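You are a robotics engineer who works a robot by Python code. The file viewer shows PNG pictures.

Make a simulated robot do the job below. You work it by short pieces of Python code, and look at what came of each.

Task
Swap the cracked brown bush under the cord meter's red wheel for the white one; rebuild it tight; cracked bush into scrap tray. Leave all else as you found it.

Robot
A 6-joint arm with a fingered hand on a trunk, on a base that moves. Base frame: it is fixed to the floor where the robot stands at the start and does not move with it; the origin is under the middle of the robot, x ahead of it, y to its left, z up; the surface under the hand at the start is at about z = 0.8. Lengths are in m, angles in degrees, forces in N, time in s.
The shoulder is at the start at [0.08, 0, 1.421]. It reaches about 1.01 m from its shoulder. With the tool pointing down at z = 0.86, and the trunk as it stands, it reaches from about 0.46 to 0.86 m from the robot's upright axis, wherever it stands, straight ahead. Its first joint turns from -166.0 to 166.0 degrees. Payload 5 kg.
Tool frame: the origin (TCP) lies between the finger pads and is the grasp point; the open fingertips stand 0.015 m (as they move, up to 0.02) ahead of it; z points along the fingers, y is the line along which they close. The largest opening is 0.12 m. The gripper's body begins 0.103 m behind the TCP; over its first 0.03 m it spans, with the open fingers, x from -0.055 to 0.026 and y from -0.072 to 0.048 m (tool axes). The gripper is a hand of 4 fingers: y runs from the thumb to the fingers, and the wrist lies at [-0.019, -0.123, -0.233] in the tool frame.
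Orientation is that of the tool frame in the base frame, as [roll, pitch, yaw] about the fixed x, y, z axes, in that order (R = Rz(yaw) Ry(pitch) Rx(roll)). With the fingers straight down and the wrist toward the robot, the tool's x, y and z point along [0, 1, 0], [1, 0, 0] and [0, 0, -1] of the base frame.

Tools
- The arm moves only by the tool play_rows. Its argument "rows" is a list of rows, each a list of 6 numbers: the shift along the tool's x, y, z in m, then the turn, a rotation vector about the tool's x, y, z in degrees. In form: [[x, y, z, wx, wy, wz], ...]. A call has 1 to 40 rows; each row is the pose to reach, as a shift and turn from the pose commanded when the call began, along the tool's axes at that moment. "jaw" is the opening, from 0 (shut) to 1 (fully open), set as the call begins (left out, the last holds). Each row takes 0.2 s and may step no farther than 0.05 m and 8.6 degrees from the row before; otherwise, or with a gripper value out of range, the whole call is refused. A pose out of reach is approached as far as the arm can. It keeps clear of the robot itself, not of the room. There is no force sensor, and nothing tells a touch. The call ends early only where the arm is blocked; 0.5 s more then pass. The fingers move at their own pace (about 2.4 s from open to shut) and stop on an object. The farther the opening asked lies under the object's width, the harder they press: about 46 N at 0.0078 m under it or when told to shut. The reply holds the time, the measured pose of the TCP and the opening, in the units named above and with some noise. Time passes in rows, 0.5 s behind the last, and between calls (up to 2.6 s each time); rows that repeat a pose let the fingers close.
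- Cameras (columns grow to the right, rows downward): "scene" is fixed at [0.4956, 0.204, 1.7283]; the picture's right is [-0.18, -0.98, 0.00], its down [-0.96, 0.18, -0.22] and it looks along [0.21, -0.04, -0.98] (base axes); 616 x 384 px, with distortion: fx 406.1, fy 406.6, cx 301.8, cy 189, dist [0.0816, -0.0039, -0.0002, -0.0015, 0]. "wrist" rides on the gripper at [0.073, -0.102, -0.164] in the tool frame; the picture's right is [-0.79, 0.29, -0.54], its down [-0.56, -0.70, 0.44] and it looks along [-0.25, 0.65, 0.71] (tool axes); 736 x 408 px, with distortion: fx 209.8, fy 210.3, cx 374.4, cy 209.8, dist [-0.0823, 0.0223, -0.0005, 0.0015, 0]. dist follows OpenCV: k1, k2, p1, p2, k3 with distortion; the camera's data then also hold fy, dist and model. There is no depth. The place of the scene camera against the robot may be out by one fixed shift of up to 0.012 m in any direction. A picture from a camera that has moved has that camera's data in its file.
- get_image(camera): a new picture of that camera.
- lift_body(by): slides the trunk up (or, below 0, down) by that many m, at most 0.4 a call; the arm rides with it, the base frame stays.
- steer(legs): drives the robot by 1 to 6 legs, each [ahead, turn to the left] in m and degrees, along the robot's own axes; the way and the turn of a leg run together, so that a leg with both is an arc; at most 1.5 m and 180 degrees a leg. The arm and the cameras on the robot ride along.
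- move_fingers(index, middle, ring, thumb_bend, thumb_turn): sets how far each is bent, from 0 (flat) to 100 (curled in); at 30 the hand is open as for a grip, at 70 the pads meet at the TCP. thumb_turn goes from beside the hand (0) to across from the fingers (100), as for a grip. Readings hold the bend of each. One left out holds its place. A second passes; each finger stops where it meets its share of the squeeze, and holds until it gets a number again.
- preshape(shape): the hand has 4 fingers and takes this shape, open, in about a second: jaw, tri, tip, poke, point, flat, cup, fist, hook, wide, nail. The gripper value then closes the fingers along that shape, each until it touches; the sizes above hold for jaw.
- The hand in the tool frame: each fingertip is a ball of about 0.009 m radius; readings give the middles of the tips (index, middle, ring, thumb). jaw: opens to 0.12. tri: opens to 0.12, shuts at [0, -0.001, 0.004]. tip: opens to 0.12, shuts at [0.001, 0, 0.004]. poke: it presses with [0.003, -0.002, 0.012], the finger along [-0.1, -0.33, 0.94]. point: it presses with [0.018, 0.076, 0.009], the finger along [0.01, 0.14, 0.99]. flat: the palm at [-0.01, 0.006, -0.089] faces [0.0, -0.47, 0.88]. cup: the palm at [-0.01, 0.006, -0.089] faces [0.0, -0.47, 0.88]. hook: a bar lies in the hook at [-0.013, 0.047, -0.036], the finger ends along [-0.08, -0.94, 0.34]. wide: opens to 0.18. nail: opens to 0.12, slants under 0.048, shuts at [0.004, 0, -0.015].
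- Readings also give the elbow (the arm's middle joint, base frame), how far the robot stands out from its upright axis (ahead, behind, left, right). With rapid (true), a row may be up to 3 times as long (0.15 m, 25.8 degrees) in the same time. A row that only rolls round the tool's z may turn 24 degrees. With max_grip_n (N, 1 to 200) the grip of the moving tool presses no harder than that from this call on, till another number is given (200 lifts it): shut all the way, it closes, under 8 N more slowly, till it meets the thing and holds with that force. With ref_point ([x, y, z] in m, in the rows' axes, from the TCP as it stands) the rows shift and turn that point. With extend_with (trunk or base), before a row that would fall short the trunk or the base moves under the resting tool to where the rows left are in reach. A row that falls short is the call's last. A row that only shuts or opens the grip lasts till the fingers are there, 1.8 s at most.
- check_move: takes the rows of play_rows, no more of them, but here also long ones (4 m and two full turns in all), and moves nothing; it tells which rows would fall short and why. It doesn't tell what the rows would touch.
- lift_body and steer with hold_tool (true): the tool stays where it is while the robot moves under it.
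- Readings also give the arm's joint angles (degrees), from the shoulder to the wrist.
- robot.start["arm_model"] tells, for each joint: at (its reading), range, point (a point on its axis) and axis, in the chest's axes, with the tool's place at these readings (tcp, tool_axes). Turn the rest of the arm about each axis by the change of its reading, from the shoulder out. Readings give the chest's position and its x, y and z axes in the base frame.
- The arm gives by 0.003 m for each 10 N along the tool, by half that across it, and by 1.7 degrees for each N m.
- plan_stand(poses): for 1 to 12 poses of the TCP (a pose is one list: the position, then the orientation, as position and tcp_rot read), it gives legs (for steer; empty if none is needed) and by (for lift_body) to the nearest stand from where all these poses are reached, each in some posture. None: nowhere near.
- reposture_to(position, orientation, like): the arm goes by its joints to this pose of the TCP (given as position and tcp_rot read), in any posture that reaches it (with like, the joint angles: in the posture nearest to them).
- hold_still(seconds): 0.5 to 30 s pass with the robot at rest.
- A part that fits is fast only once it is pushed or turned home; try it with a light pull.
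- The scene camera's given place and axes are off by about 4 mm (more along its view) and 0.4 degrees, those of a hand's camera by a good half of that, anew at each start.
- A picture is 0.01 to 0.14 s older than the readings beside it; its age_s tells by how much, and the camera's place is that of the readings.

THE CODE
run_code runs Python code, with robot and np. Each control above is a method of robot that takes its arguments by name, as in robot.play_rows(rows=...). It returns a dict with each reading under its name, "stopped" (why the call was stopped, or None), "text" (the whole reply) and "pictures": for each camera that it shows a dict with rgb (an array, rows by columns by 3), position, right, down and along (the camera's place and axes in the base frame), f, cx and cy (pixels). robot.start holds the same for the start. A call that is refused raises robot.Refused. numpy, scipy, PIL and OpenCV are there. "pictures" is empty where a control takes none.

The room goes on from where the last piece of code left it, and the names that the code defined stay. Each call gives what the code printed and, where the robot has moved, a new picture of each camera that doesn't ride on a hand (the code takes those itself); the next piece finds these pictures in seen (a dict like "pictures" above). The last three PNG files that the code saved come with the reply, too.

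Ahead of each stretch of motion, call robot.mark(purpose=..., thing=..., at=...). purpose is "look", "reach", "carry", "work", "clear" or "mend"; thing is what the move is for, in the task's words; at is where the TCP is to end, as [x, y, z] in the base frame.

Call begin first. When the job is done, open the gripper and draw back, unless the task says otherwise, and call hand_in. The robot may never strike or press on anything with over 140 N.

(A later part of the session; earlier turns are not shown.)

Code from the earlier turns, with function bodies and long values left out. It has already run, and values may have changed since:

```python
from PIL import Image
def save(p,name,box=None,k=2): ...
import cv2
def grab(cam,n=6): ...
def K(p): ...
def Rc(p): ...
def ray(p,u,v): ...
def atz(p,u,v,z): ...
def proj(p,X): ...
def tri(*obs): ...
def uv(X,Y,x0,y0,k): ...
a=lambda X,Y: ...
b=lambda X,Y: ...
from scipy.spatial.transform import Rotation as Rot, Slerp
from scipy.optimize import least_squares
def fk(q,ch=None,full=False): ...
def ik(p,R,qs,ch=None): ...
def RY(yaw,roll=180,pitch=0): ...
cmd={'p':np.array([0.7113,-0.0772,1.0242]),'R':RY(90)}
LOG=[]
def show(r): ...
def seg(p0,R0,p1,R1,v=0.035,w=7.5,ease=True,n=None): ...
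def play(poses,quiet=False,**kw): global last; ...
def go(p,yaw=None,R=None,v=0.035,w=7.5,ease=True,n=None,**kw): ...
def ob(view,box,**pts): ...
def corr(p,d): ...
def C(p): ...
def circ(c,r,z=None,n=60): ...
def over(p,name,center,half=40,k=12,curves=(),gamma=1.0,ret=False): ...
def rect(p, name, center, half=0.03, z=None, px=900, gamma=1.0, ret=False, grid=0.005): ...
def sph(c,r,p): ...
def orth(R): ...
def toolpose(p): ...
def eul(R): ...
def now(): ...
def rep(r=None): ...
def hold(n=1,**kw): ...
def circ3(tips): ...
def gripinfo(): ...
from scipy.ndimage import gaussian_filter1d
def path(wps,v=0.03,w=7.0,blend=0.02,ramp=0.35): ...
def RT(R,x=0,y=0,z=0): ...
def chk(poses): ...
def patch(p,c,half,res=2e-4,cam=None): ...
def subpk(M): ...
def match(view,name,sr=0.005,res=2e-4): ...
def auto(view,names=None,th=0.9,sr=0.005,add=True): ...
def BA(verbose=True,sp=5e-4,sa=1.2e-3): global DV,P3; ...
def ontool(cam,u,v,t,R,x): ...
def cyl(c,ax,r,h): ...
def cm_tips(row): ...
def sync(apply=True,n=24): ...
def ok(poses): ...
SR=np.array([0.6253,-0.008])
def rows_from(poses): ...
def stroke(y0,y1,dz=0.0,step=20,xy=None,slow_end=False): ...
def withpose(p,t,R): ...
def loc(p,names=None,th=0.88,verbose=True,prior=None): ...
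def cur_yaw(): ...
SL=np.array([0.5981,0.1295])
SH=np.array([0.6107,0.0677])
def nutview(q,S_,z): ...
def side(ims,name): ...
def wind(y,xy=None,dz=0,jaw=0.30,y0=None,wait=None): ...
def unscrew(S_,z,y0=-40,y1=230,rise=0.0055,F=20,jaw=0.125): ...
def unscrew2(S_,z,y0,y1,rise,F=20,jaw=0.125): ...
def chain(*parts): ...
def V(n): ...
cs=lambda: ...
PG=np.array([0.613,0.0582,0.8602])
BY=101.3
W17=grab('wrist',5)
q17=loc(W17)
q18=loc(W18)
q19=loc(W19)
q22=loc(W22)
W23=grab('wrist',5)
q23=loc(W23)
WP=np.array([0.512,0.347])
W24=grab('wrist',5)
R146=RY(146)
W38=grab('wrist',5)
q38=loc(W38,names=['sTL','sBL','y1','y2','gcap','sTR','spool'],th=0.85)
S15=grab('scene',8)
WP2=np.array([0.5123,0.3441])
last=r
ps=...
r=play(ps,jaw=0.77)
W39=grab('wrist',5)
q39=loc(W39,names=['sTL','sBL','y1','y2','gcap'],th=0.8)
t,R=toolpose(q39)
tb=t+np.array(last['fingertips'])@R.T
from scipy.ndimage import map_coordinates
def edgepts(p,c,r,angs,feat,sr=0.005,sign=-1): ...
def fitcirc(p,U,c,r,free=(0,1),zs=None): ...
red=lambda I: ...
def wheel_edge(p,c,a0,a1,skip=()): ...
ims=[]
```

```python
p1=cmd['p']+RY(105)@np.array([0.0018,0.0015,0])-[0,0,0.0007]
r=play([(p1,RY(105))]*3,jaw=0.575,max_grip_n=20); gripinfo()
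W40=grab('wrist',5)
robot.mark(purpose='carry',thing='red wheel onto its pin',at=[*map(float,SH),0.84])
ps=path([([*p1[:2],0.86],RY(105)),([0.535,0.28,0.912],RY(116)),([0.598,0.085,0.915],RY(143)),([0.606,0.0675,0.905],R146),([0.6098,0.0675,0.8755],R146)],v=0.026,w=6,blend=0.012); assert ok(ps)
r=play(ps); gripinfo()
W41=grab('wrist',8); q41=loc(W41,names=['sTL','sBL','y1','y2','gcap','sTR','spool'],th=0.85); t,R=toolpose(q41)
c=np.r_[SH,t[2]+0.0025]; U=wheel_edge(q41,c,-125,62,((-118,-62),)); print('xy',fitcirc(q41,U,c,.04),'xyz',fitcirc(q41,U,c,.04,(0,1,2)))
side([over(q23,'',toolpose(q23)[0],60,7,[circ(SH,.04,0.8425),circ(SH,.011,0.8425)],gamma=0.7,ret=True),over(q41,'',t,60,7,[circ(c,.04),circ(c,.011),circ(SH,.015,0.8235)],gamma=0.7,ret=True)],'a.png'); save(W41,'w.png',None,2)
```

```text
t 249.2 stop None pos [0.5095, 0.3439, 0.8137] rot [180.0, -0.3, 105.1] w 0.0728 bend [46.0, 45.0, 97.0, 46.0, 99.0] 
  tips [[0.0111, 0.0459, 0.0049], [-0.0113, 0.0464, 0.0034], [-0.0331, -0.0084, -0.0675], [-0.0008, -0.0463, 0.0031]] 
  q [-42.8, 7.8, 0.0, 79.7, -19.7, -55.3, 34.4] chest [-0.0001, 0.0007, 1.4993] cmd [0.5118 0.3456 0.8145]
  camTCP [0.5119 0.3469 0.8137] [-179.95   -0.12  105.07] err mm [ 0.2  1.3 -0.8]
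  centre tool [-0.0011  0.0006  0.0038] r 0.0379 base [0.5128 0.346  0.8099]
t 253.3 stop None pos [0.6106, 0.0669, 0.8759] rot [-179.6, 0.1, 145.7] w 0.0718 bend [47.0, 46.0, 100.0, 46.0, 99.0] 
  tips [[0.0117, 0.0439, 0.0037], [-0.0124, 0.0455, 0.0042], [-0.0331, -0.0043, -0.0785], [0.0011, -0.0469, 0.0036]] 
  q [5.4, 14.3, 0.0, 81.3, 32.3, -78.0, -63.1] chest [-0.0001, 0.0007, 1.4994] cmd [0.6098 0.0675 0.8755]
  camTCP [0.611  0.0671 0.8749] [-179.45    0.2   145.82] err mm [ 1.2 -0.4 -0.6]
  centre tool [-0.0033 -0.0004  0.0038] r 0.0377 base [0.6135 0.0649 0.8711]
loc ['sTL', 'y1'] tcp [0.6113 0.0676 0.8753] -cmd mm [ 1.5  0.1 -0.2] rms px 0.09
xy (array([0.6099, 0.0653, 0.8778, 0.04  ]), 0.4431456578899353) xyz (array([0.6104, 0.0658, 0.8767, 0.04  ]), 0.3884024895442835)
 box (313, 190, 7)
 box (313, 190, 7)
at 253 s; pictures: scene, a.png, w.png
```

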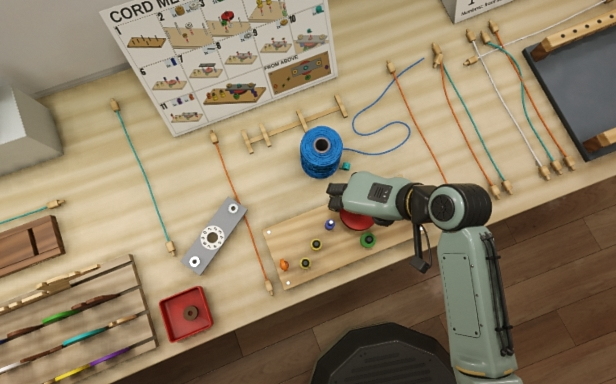

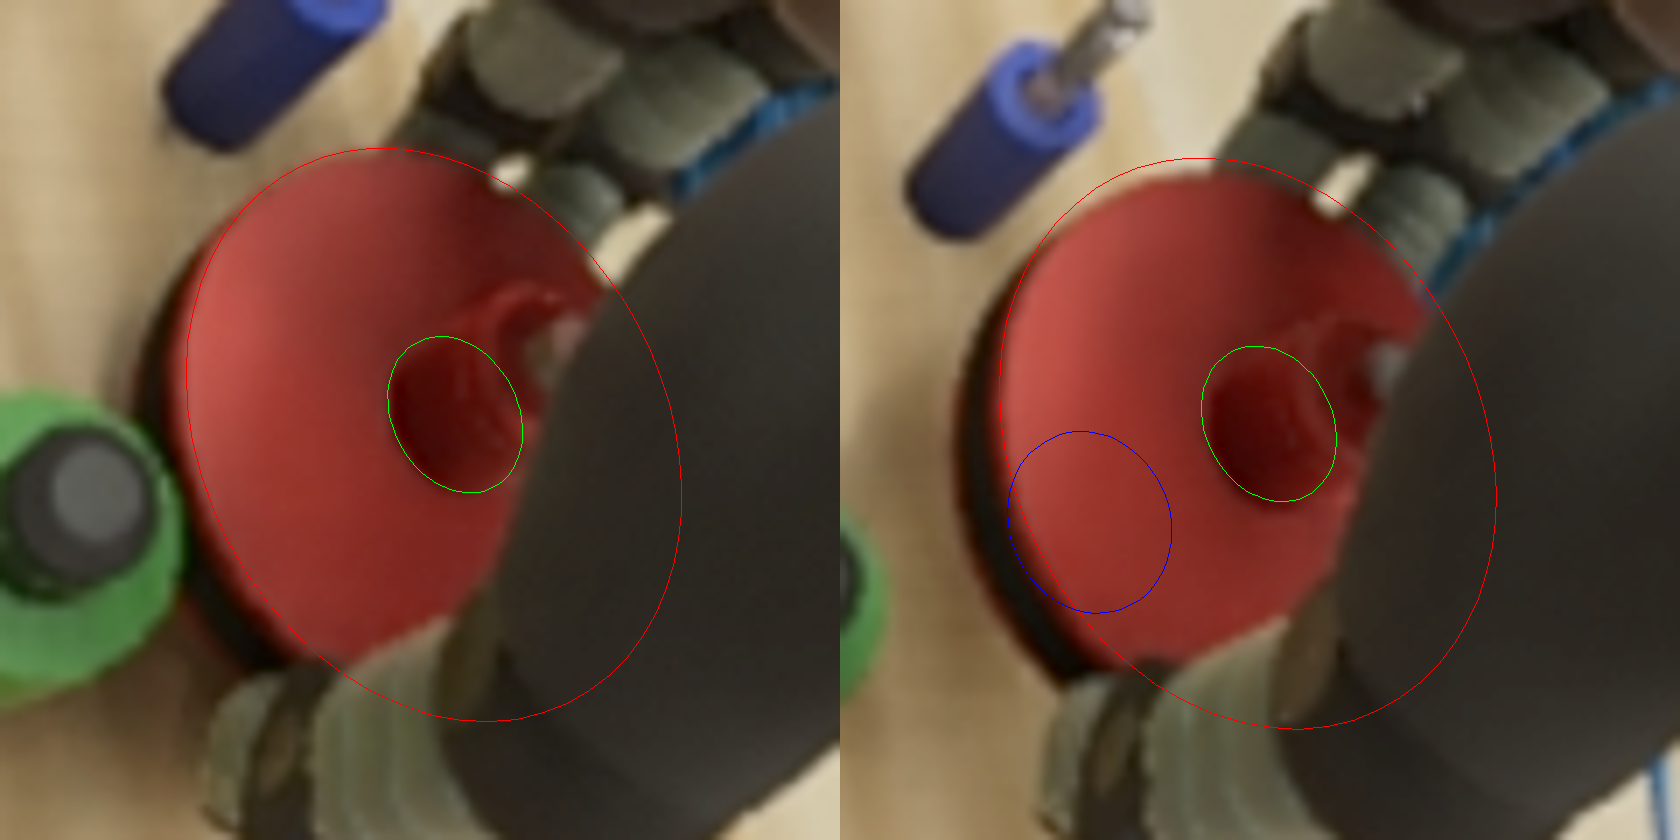

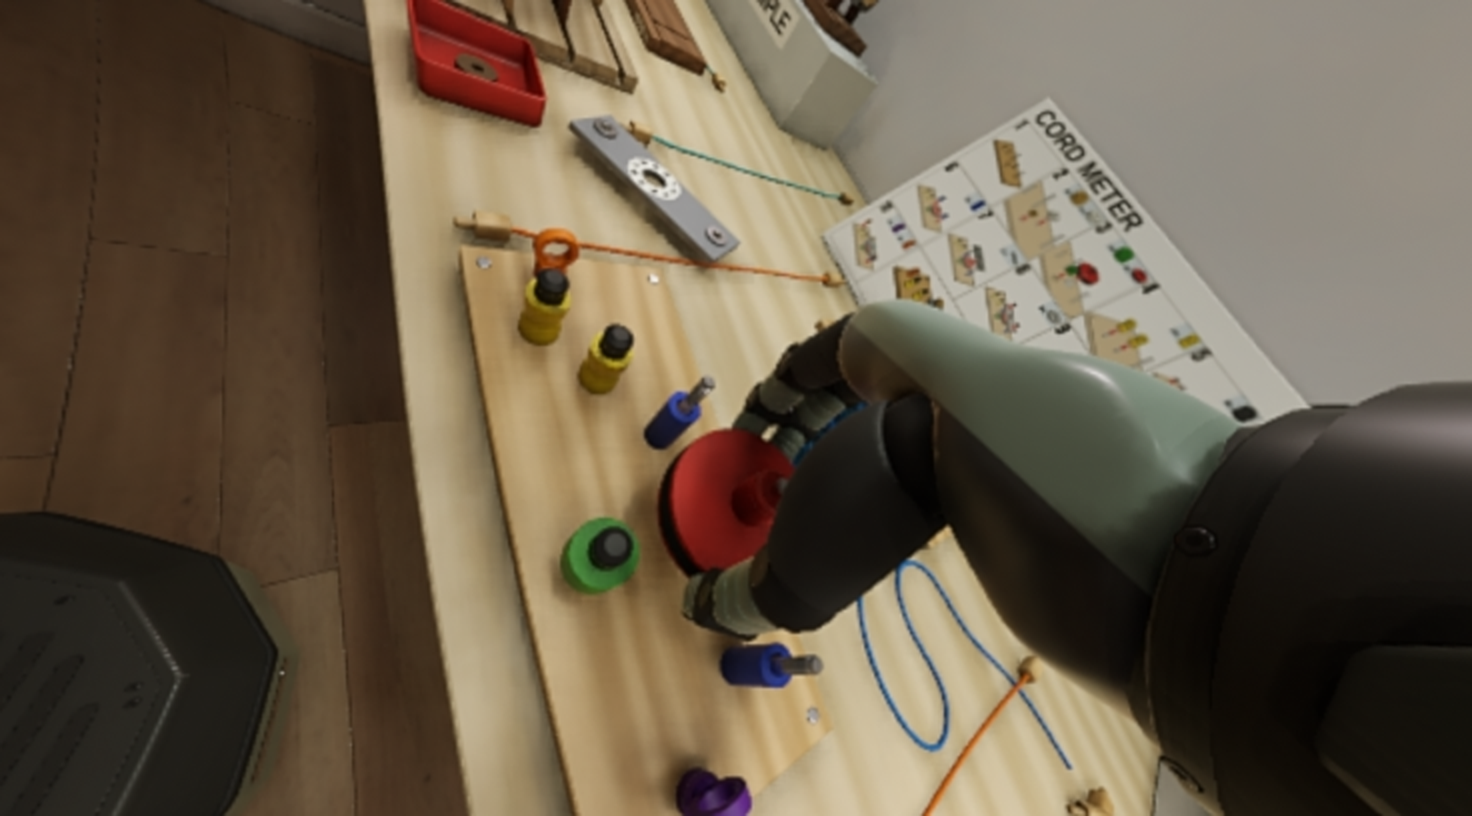

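```python
def intool(p,c0,a0,a1,sk):
    p0=withpose(p,np.zeros(3),RY(90)); U=wheel_edge(p0,np.array(c0),a0,a1,sk); cam=C(p0); D=np.array([ray(cam,*u) for u in U]); o=cam['position']
    def f(x,pri=True):
        n=np.array([x[3],x[4],1]);n/=np.linalg.norm(n); X=o+D*(((x[:3]-o)@n)/(D@n))[:,None]
        return (np.linalg.norm(X-x[:3],axis=1)-0.04)*1e3
    s5=least_squares(lambda x:np.r_[f(x),x[3:]*5,(x[2]-c0[2])*100],np.r_[c0,0,0],loss='soft_l1',f_scale=0.2,x_scale=[1e-3]*3+[.02]*2).x
    s2=least_squares(lambda x:f(np.r_[x,c0[2],0,0]),c0[:2],loss='soft_l1',f_scale=0.2,x_scale=1e-3).x
    print('y,x,up mm',np.round(s5[:3]*1e3,1),'tilt deg',np.round(np.degrees(s5[3:]),1),'level fit',np.round(s2*1e3,1)); return U
for p,z in ((W23,0.0063),(W24,0.006),(W40,0.0025),(W41,0.0025)): intool(p,[0,0,z],-125,62,((-118,-62),))
a_=W40['rgb'][190:310,313:433];b_=W41['rgb'][190:310,313:433]
ov=np.stack([np.clip(red(a_.astype(float))*2.2,0,255),np.clip(red(b_.astype(float))*2.2,0,255),np.clip(red(b_.astype(float))*2.2,0,255)],-1).astype(np.uint8)
side([Image.fromarray((255*(x/255.)**0.7).astype(np.uint8)).resize((600,600),Image.BICUBIC) for x in (a_,b_,ov)],'a.png')
```

```text
y,x,up mm [ 6.4 -2.3 -5.1] tilt deg [-4.6 -2. ] level fit [-1.  -0.1]
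y,x,up mm [ 5.8 -2.7 -6.1] tilt deg [-5.8 -1.7] level fit [-2.  -0.2]
y,x,up mm [ 6.  -2.2 -9.3] tilt deg [-4.9 -0.7] level fit [-1.6  0.2]
y,x,up mm [ 1.  -1.3 -3.2] tilt deg [-2.8 -0.5] level fit [-2.7 -0.1]
at 253 s; pictures: a.png
```

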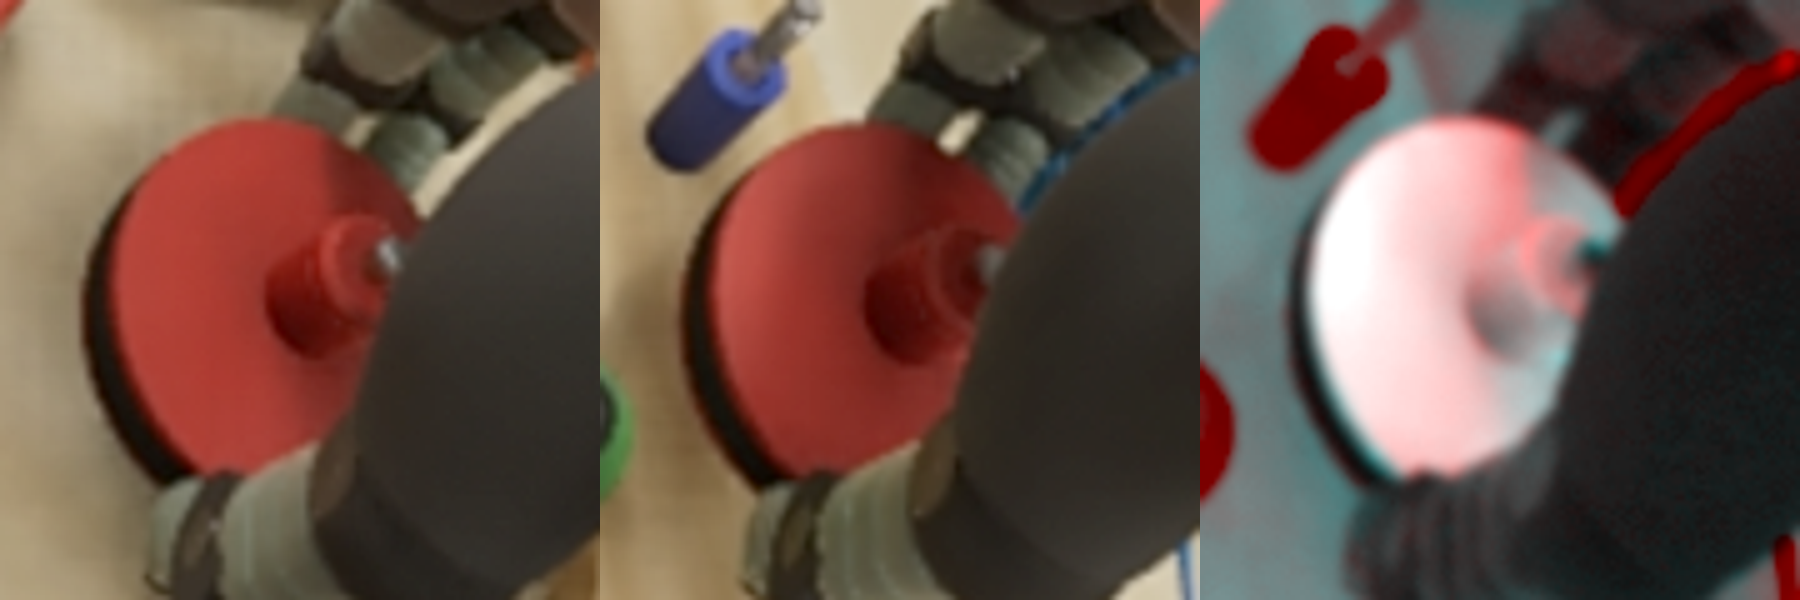

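```python
FE=['sTL','sBL','sTR','sBR','y1','y2','gcap','spool']
def wheel_axis():
    W=grab('wrist',6); q=loc(W,names=FE,th=0.85); t,R=toolpose(q)
    p0=withpose(W,np.zeros(3),RY(90)); c0=np.array([0,0,0.0025]); U=wheel_edge(p0,c0,-125,62,((-118,-62),)); y=fitcirc(p0,U,c0,.04)[0]
    a_=t+R@np.array([y[1]-0.0007,y[0]+0.001,0.014]); print('in hand',np.round(y[:2]*1e3,1),'hole',a_,'off mm',np.round((a_[:2]-SH)*1e3,1)); return q,a_
r=go(cmd['p']+[-0.0003,0.0022,-0.003],n=2,ease=False,quiet=True)
q42,a_=wheel_axis()
```

```text
loc ['sTL', 'y1'] tcp [0.6102 0.069  0.8725] -cmd mm [ 0.7 -0.7  0. ] rms px 0.09
in hand [-3.2  0.1] hole [0.6094 0.0667 0.8585] off mm [-1.3 -1. ]
at 254 s; pictures: scene
```

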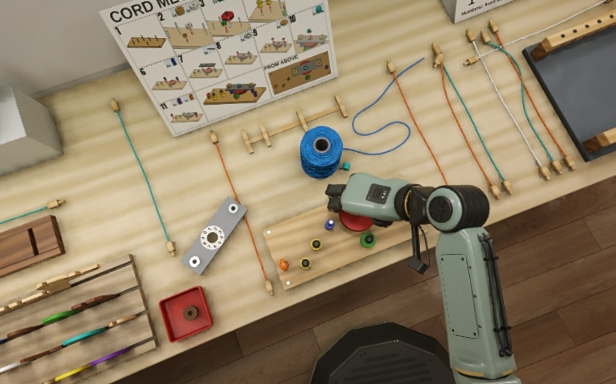

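```python
def lift(by,**kw):
    global last
    r=robot.lift_body(by=by,**kw); last=r
    if not kw.get('hold_tool'): cmd['p']=cmd['p']+[0,0,by]
    show(r); return r
print(last['fingertips'])
r=lift(-0.012); rep()
q43,a_=wheel_axis()
over(q43,'a.png',toolpose(q43)[0],60,7,[],gamma=0.7)
```

```text
[[0.0107, 0.044, 0.0056], [-0.0111, 0.0454, 0.0052], [-0.0331, -0.0043, -0.0785], [0.0011, -0.0469, 0.0036]]
t 255.1 stop None pos [0.6093, 0.0689, 0.86] rot [-179.6, 0.1, 145.7] w 0.0717 bend [47.0, 46.0, 100.0, 46.0, 99.0] 
  tips [[0.0107, 0.044, 0.0056], [-0.0111, 0.0454, 0.0052], [-0.0331, -0.0043, -0.0785], [-0.0004, -0.0494, 0.0035]] 
  q [5.0, 14.1, 0.0, 81.1, 32.2, -77.4, -63.0] chest [-0.0003, -0.001, 1.4876] cmd [0.6095 0.0697 0.8605]
  camTCP [0.611  0.0708 0.8592] [-179.53    0.18  145.8 ] err mm [ 1.5  1.1 -1.3]
loc ['sTL', 'y1'] tcp [0.6108 0.0707 0.8589] -cmd mm [ 1.3  1.  -1.6] rms px 0.06
in hand [-3.3 -0.1] hole [0.6102 0.0681 0.845 ] off mm [-0.5  0.4]
a.png box (313, 190, 7)
at 255 s; pictures: scene, a.png
```

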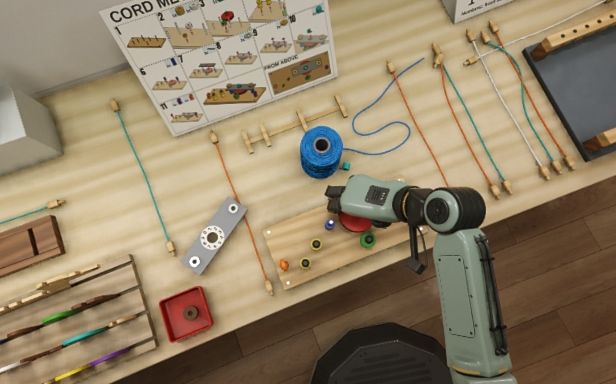

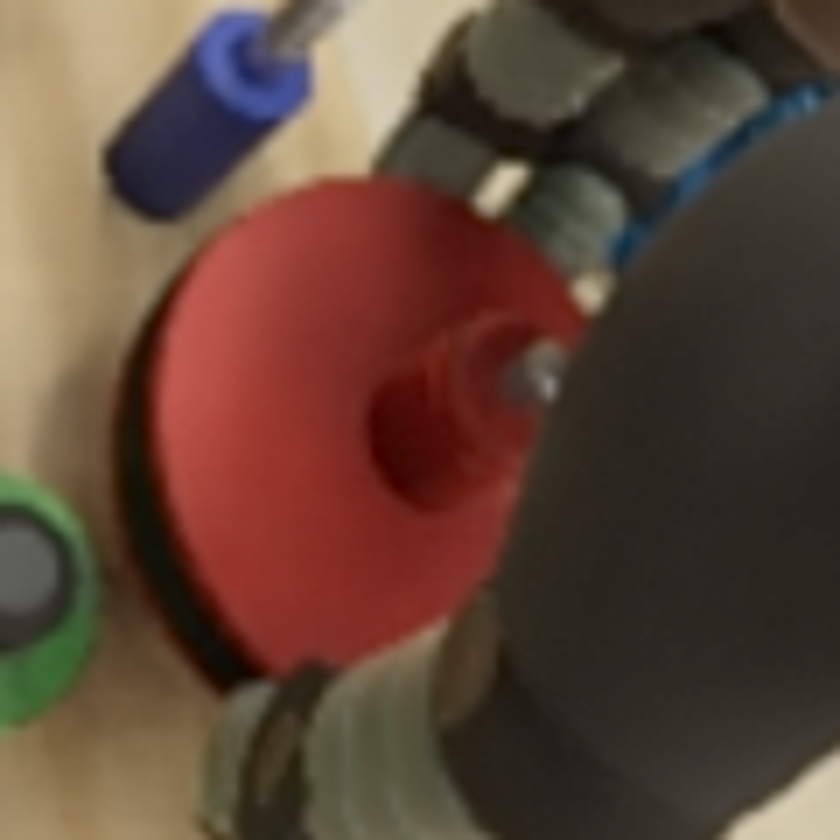

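```python
r=go([0.6097,0.0688,0.8408],v=0.006); rep()
robot.mark(purpose='clear',thing='red wheel on its pin',at=[*map(float,SH),0.90])
r=hold(2,jaw=0.75,quiet=True)
W44=grab('wrist',6); q44=loc(W44,names=FE,th=0.85); c=np.r_[SH,0.8425]
U=wheel_edge(q44,c,-125,62,((-118,-62),)); print('xy',fitcirc(q44,U,c,.04),'z only',fitcirc(q44,U,c,.04,(2,)))
U=wheel_edge(q23,c,-125,62,((-118,-62),)); print('before: z only',fitcirc(q23,U,c,.04,(2,)))
side([over(p,'',c,60,7,[circ(SH,.04,0.8425),circ(SH,.011,0.8425),circ(SH,.011,0.863)],gamma=0.7,ret=True) for p in (q23,q44)],'a.png')
```

```text
t 256.3 stop None pos [0.6098, 0.0679, 0.8434] rot [-179.8, 0.2, 145.8] w 0.0716 bend [47.0, 46.0, 100.0, 46.0, 99.0] 
  tips [[0.0107, 0.044, 0.0056], [-0.0111, 0.0454, 0.0052], [-0.0331, -0.0043, -0.0785], [0.0013, -0.0479, 0.0043]] 
  q [5.2, 14.3, 0.0, 77.8, 32.8, -74.8, -64.9] chest [-0.0008, -0.001, 1.4878] cmd [0.6097 0.0688 0.8408]
  camTCP [0.6113 0.0695 0.8417] [-179.71    0.23  145.81] err mm [1.6 0.7 0.9]
loc ['sTL'] tcp [0.6103 0.0704 0.8395] -cmd mm [ 0.6  1.6 -1.3] rms px 0.01
xy (array([0.6098, 0.0679, 0.8425, 0.04  ]), 0.7766420077634072) z only (array([0.6107, 0.0677, 0.841 , 0.04  ]), 0.8157347105760561)
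before: z only (array([0.6107, 0.0677, 0.8394, 0.04  ]), 0.4750847562657253)
 box (317, 188, 7)
 box (315, 192, 7)
at 258 s; pictures: scene, a.png
```

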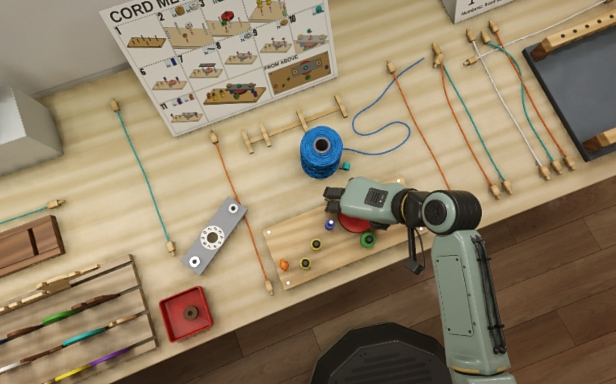

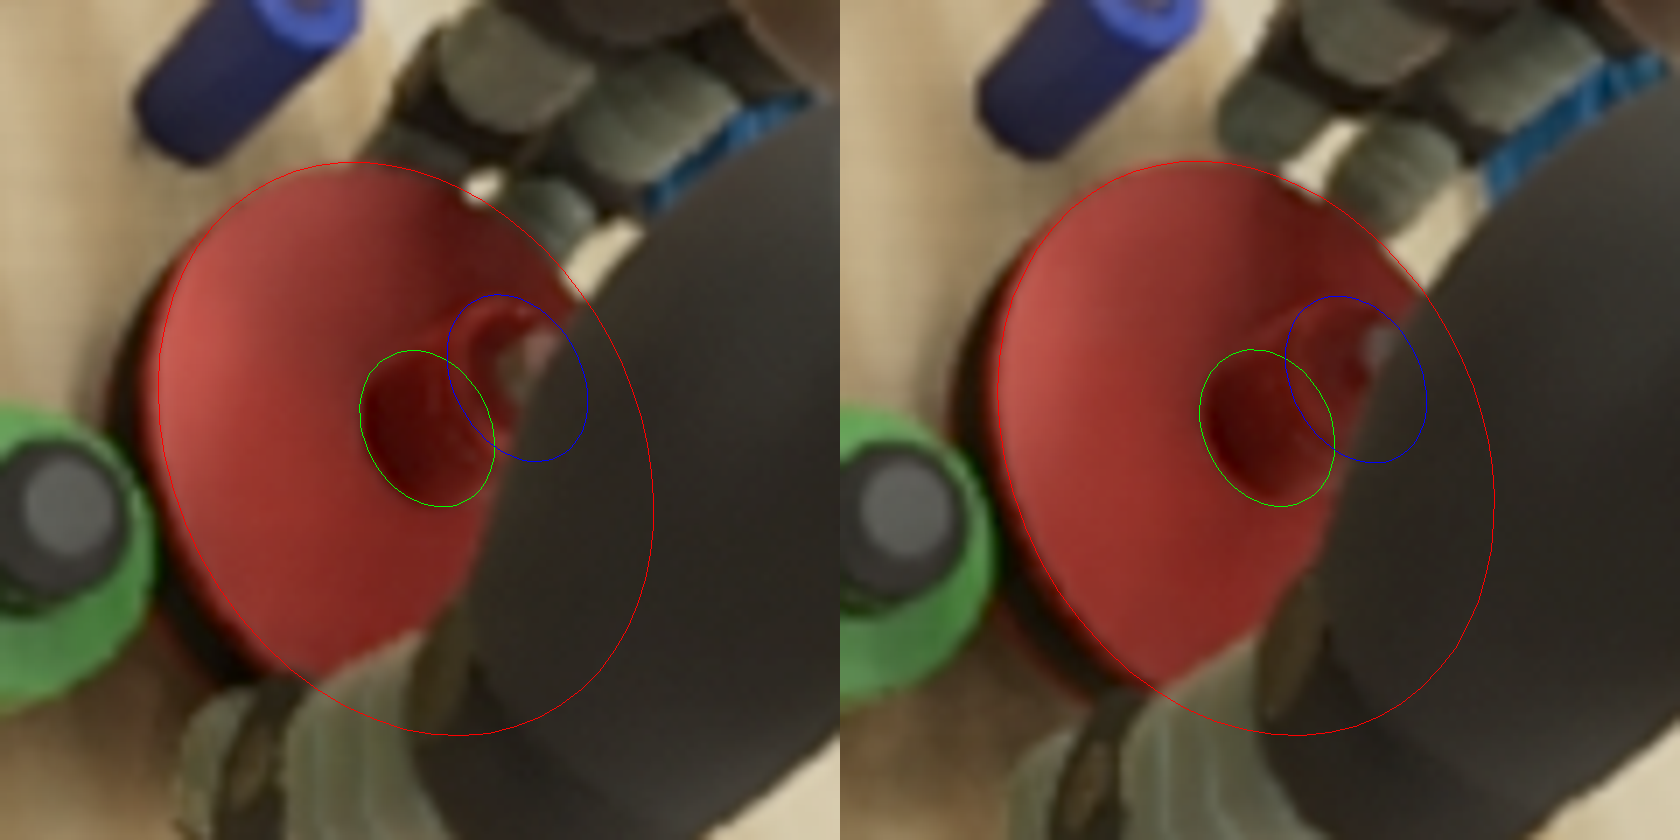

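```python
PG2=np.array([0.6290,0.3790,0.8178]); R135=RY(135.2)
robot.mark(purpose='reach',thing='grey top plate',at=list(map(float,PG2)))
ps=chain(lambda:path([([0.6097,0.0688,0.875],R146),([0.611,0.075,0.905],R146)],v=0.025,blend=0.01,ramp=0.6))
ps=path([([0.6097,0.0688,0.905],R146),([0.62,0.20,0.915],RY(141)),([0.628,0.365,0.875],R135),([*PG2[:2],0.85],R135)],v=0.032,w=7,blend=0.012); assert ok(ps)
r=play(ps,quiet=True)
r=go(PG2,v=0.012,jaw=0.53); rep()
W45=grab('wrist',6); t,R=toolpose(W45); tb=t+np.array(last['fingertips'])@R.T
side([over(p,'',toolpose(p)[0]+toolpose(p)[1]@[0.02,0,0],75,5,[],gamma=0.8,ret=True) for p in (W17,W45)],'a.png')
S16=grab('scene',6); rect(S16,'b.png',np.r_[SH,0.86],0.09,px=900,grid=0.01)
```

```text
t 262.5 stop None pos [0.629, 0.3797, 0.8179] rot [179.9, 0.1, 135.3] w 0.0609 bend [49.0, 50.0, 95.0, 51.0, 100.0] 
  tips [[0.0105, 0.0402, 0.0053], [-0.0105, 0.039, 0.0038], [-0.0333, -0.008, -0.0658], [0.001, -0.039, 0.0028]] 
  q [-30.3, 27.3, 0.0, 53.5, 12.5, -45.5, -20.9] chest [-0.0001, -0.0005, 1.4877] cmd [0.629  0.379  0.8178]
  camTCP [0.6301 0.38   0.8183] [-179.98    0.2   135.33] err mm [1.1 1.  0.5]
 box (281, 164, 5)
 box (281, 164, 5)
at 262 s; pictures: scene, a.png, b.png
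```

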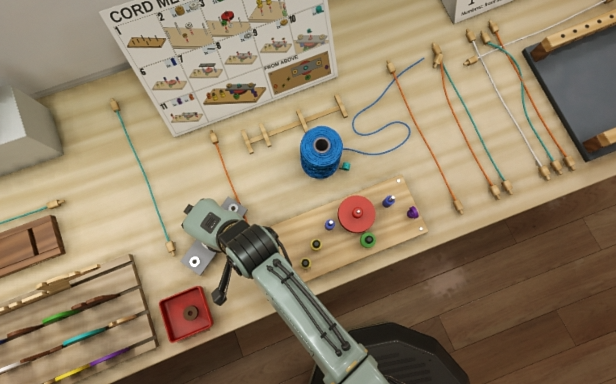

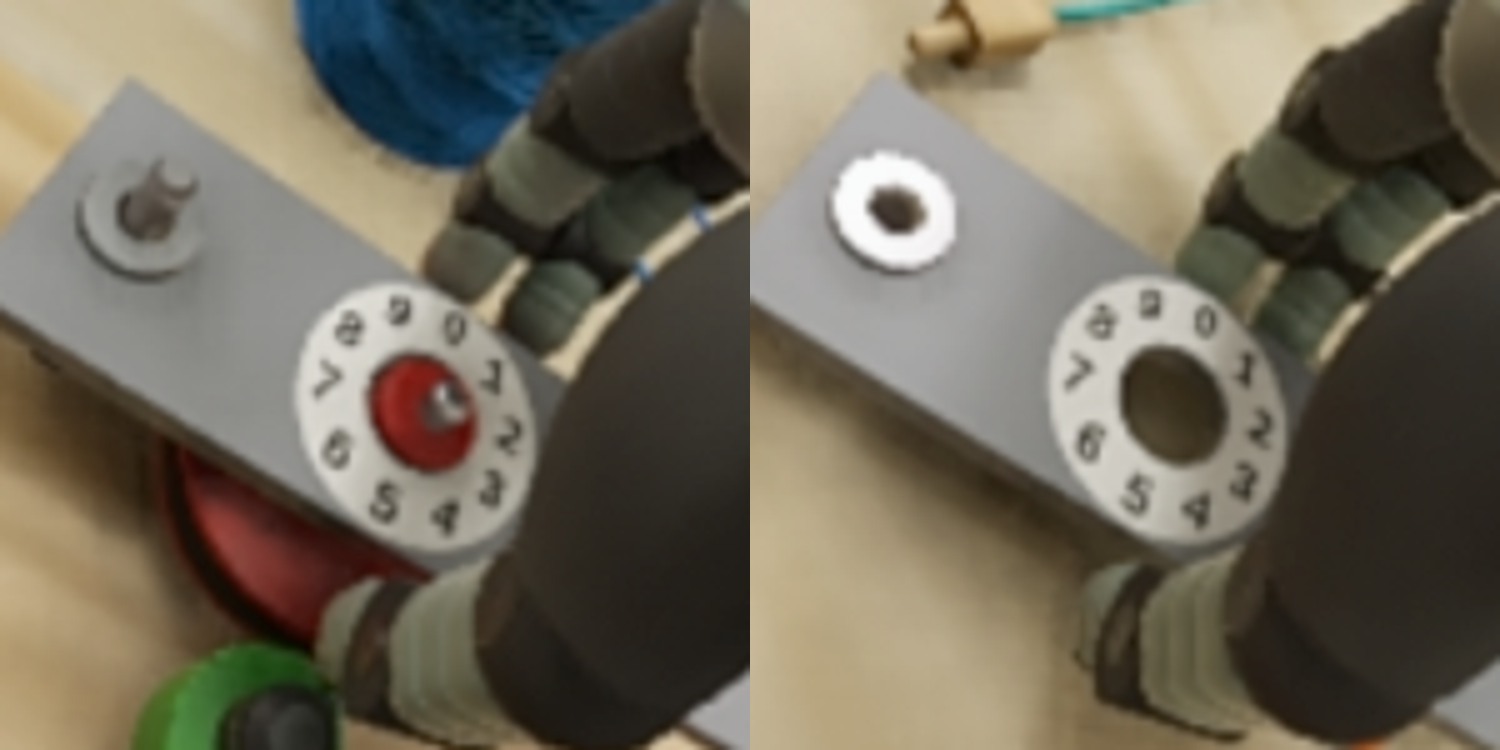

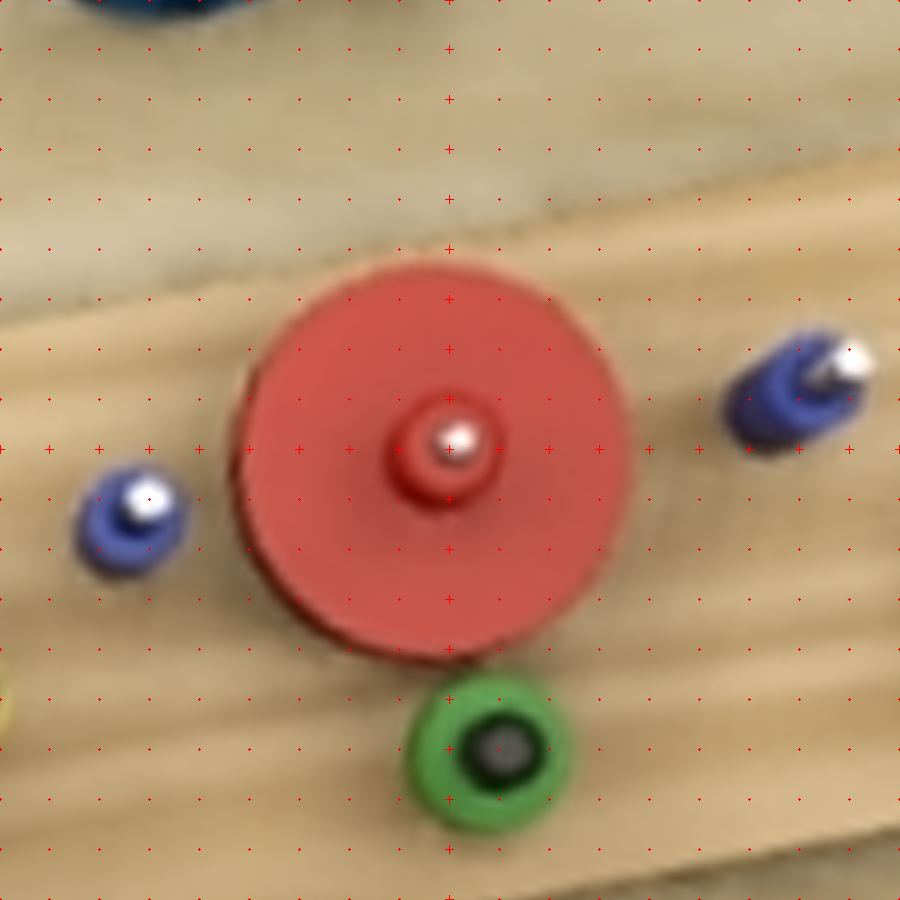

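```python
r=hold(2,jaw=0.36,max_grip_n=20,quiet=True); print(r['gripper_width'],r['fingertips'])
W46=grab('wrist',5)
robot.mark(purpose='carry',thing='grey top plate with its washers onto the studs',at=list(map(float,PG)))
HP=np.array([0.6128,0.0580,0.8895])
ps=chain(lambda:seg(cmd['p'],cmd['R'],cmd['p']+[0,0,0.012],cmd['R'],n=3,ease=False),
 lambda:path([([0.627,0.372,0.868],RY(134)),([0.62,0.28,0.902],RY(122)),([0.612,0.08,0.908],RY(102.5)),([*HP[:2],0.902],RY(BY)),(HP,RY(BY))],v=0.025,w=5,blend=0.012,ramp=0.4)); assert ok(ps)
r=play(ps); rep()
W47=grab('wrist',8); q47=loc(W47,names=FE,th=0.85); save(W47,'w.png',None,2)
# nominal dial texture, from the view taken while the plate was still screwed down
q15n=V('W15'); cD=np.r_[SH,0.8617]
grey=lambda I:I.mean(-1)
U=edgepts(q15n,cD,0.0255,np.arange(0,360,5),grey,sr=0.003); y,e=fitcirc(q15n,U,cD,0.0255,(0,1,3)); print('dial',y,e); cD=y[:3]
gx=np.arange(-0.025,0.0251,0.0004); GX=np.stack(np.meshgrid(gx,gx,indexing='ij'),-1).reshape(-1,2); rr=np.linalg.norm(GX,axis=1); GX=GX[(rr>0.0135)&(rr<0.0235)]
def samp(p,X,sg,cam=None):
    U=proj(cam or C(p),X); return map_coordinates(cv2.GaussianBlur(grey(p['rgb'].astype(np.float32)),(0,0),sg),[U[:,1],U[:,0]],order=1)
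TEX=samp(q15n,np.c_[GX+cD[:2],np.full(len(GX),cD[2])],1.1)
def hp(v):
    A=np.c_[np.ones(len(v)),GX,GX**2,GX[:,0]*GX[:,1]]; v=v-A@np.linalg.lstsq(A,v,rcond=None)[0]; return v/v.std()
TEXn=hp(TEX)
def platefit(p,c0,yaw0=0,sz=0.001):
    cam=C(p); I=[cv2.GaussianBlur(grey(p['rgb'].astype(np.float32)),(0,0),s_) for s_ in (1.5,0.7)]
    def pts(x): return np.c_[GX,np.zeros(len(GX))]@(Rot.from_rotvec([x[4],x[5],0])*Rot.from_rotvec([0,0,x[3]])).as_matrix().T+x[:3]
    x=np.r_[c0,np.radians(yaw0),0,0]
    for Ii in I:
        def f(x):
            U=proj(cam,pts(x)); return np.r_[(hp(map_coordinates(Ii,[U[:,1],U[:,0]],order=1))-TEXn)*0.5,(x[2]-c0[2])/sz,x[4:]/0.015]
        x=least_squares(f,x,x_scale=[1e-3]*3+[.02]*3,diff_step=None).x
    M=(Rot.from_rotvec([x[4],x[5],0])*Rot.from_rotvec([0,0,x[3]])).as_matrix()
    L=x[:3]+M@np.r_[SL-SH,0]; Rr=x[:3]+M@np.r_[SR-SH,0]
    print('dial',x[:3],'rot deg',np.round(np.degrees(x[3:]),2),'res',round(float(np.std(f(x)[:-3])*2),2),'| off mm L',np.round((L[:2]-SL)*1e3,1),'C',np.round((x[:2]-SH)*1e3,1),'R',np.round((Rr[:2]-SR)*1e3,1))
    return x,L,Rr
print('W17');platefit(q17,cD); print('W18');platefit(q18,cD); print('W19');platefit(q19,cD+[0,0,0.034]); print('now'); x,L,Rr=platefit(q47,np.r_[SH,toolpose(q47)[0][2]+0.0005])
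over(q47,'a.png',x[:3]+[0,0.025,0],65,7,[circ(L,.0045),circ(L+[0,0,.002],.0115),circ(x[:3],.012),circ(SL,.004,0.8815)],gamma=0.8)
```

```text
0.036 [[0.0098, 0.0213, 0.0026], [-0.0116, 0.0204, 0.0008], [-0.0328, -0.0082, -0.0736], [0.0012, -0.0153, -0.0002]]
t 268.6 stop None pos [0.6133, 0.0557, 0.8897] rot [-179.9, -0.2, 101.4] w 0.0413 bend [55.0, 55.0, 95.0, 57.0, 100.0] 
  tips [[0.0114, 0.0308, 0.0055], [-0.0112, 0.031, 0.0052], [-0.0325, -0.0076, -0.0652], [-0.0001, -0.0319, 0.0035]] 
  q [-1.8, 5.3, 0.0, 97.5, 6.4, -66.2, -10.2] chest [0.0, -0.0006, 1.4876] cmd [0.6128 0.058  0.8895]
  camTCP [0.6142 0.0577 0.8895] [-179.98    0.07  101.37] err mm [ 1.4 -0.3 -0. ]
loc ['sTL', 'sBL', 'y1', 'y2', 'gcap', 'spool'] tcp [0.6135 0.0579 0.8894] -cmd mm [ 0.7 -0.1 -0.1] rms px 0.09
dial [0.6101 0.0681 0.8617 0.0259] 0.17780299206711397
W17
dial [0.6103 0.069  0.8626] rot deg [ 0.45  0.   -0.48] res 0.44 | off mm L [-0.9  1.2] C [-0.4  1.3] R [0.2 1.4]
W18
dial [0.6104 0.069  0.8625] rot deg [ 0.55 -0.16 -0.43] res 0.43 | off mm L [-0.8  1.2] C [-0.3  1.3] R [0.5 1.5]
W19
dial [0.6115 0.0684 0.8964] rot deg [-0.16 -0.84  0.08] res 0.37 | off mm L [1.  0.7] C [0.8 0.7] R [0.6 0.6]
now
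dial [0.6139 0.0677 0.8888] rot deg [ 0.98 -1.87 -0.68] res 1.28 | off mm L [ 2.2 -0.3] C [ 3.2 -0. ] R [4.5 0.3]
a.png box (281, 161, 7)
at 269 s; pictures: scene, w.png, a.png
```

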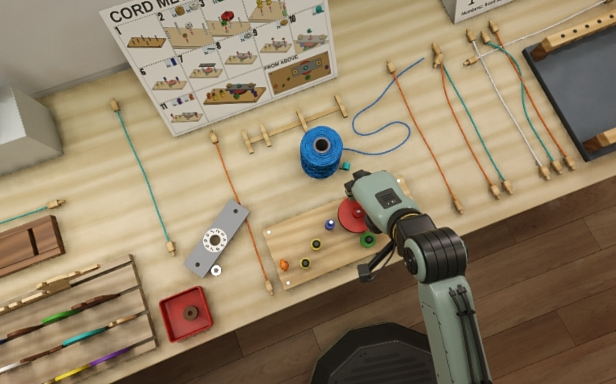

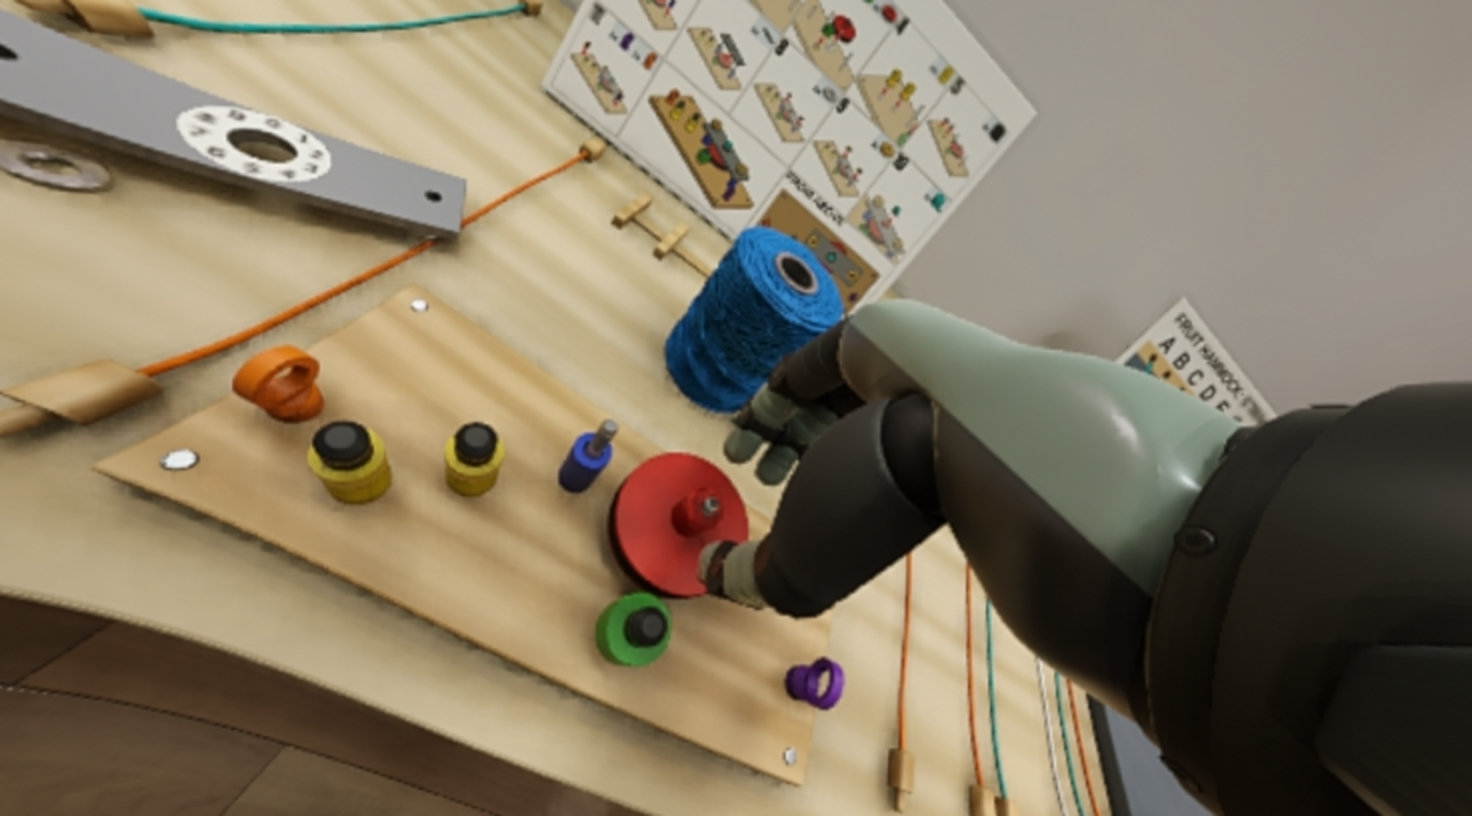

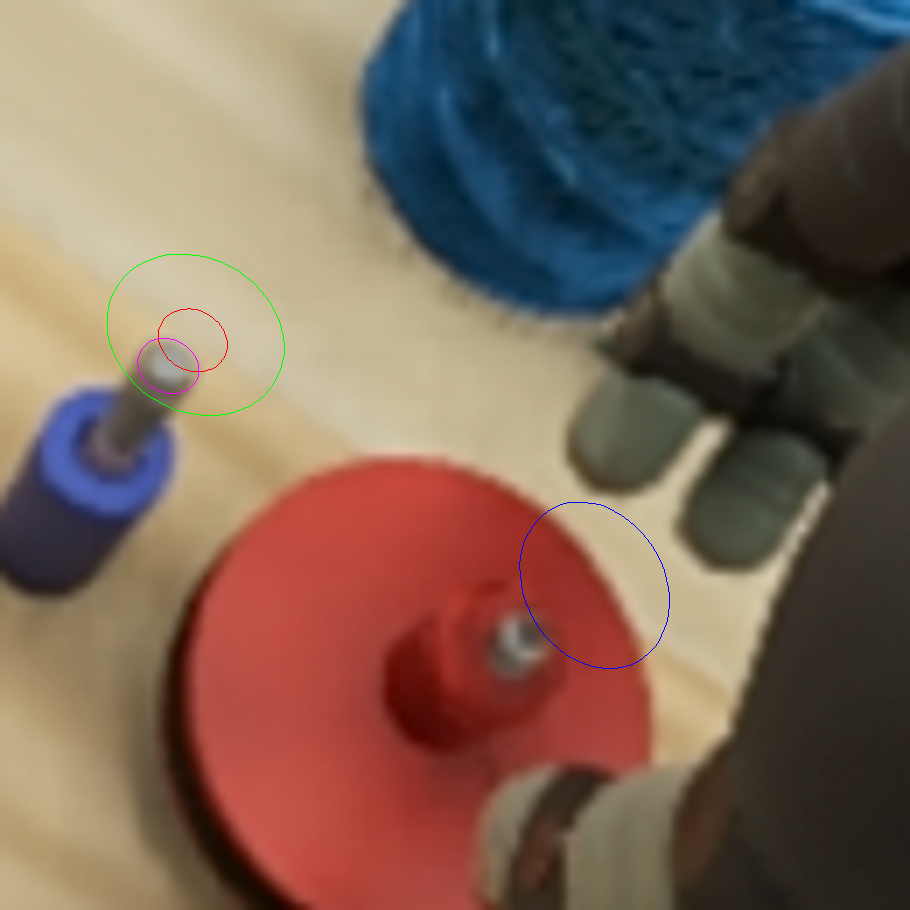

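```python
S17=grab('scene',10)
side([over(p,'',toolpose(p)[0]+toolpose(p)[1]@[0.02,0,0],90,5,[],gamma=0.8,ret=True) for p in (W45,W46)],'a.png')
rect(S17,'b.png',[0.62,0.375,0.81],0.12,px=1000,grid=0.01)
save(W47,'w.png',(0,0,270,150),6)
print(LOG[-2][2]['text'])
```

```text
box (266, 149, 5)
 box (266, 149, 5)
clock: 264.0
position: [0.6289, 0.3796, 0.8175]
tcp_rot: [179.9, 0.1, 135.2]
gripper_width: 0.036
shape: tri
bend: [64.0, 64.0, 99.0, 61.0, 100.0]
fingertips: [[0.0098, 0.0213, 0.0026], [-0.0116, 0.0204, 0.0008], [-0.0328, -0.0082, -0.0736], [0.0012, -0.0153, -0.0002]]
joint angles: [-30.3, 27.3, 0.0, 53.5, 12.5, -45.5, -20.9]
elbow: [0.2688, 0.1113, 1.1418]
joints allow a turn about the tool's z of: [70.0, -30.0]
trunk travel left (down, up): [-0.766, 0.074]
robot x, y, heading: [-0.0026, 0.0026, -0.1]
stands out: [0.697, 0.296, 0.436, 0.338]
chest position: [0.0, -0.0005, 1.4876]
chest axes: [[1.0, 0.0, -0.0001], [0.0, 1.0, -0.0001], [0.0001, 0.0001, 1.0]]
at 269 s; pictures: a.png, b.png, w.png
```

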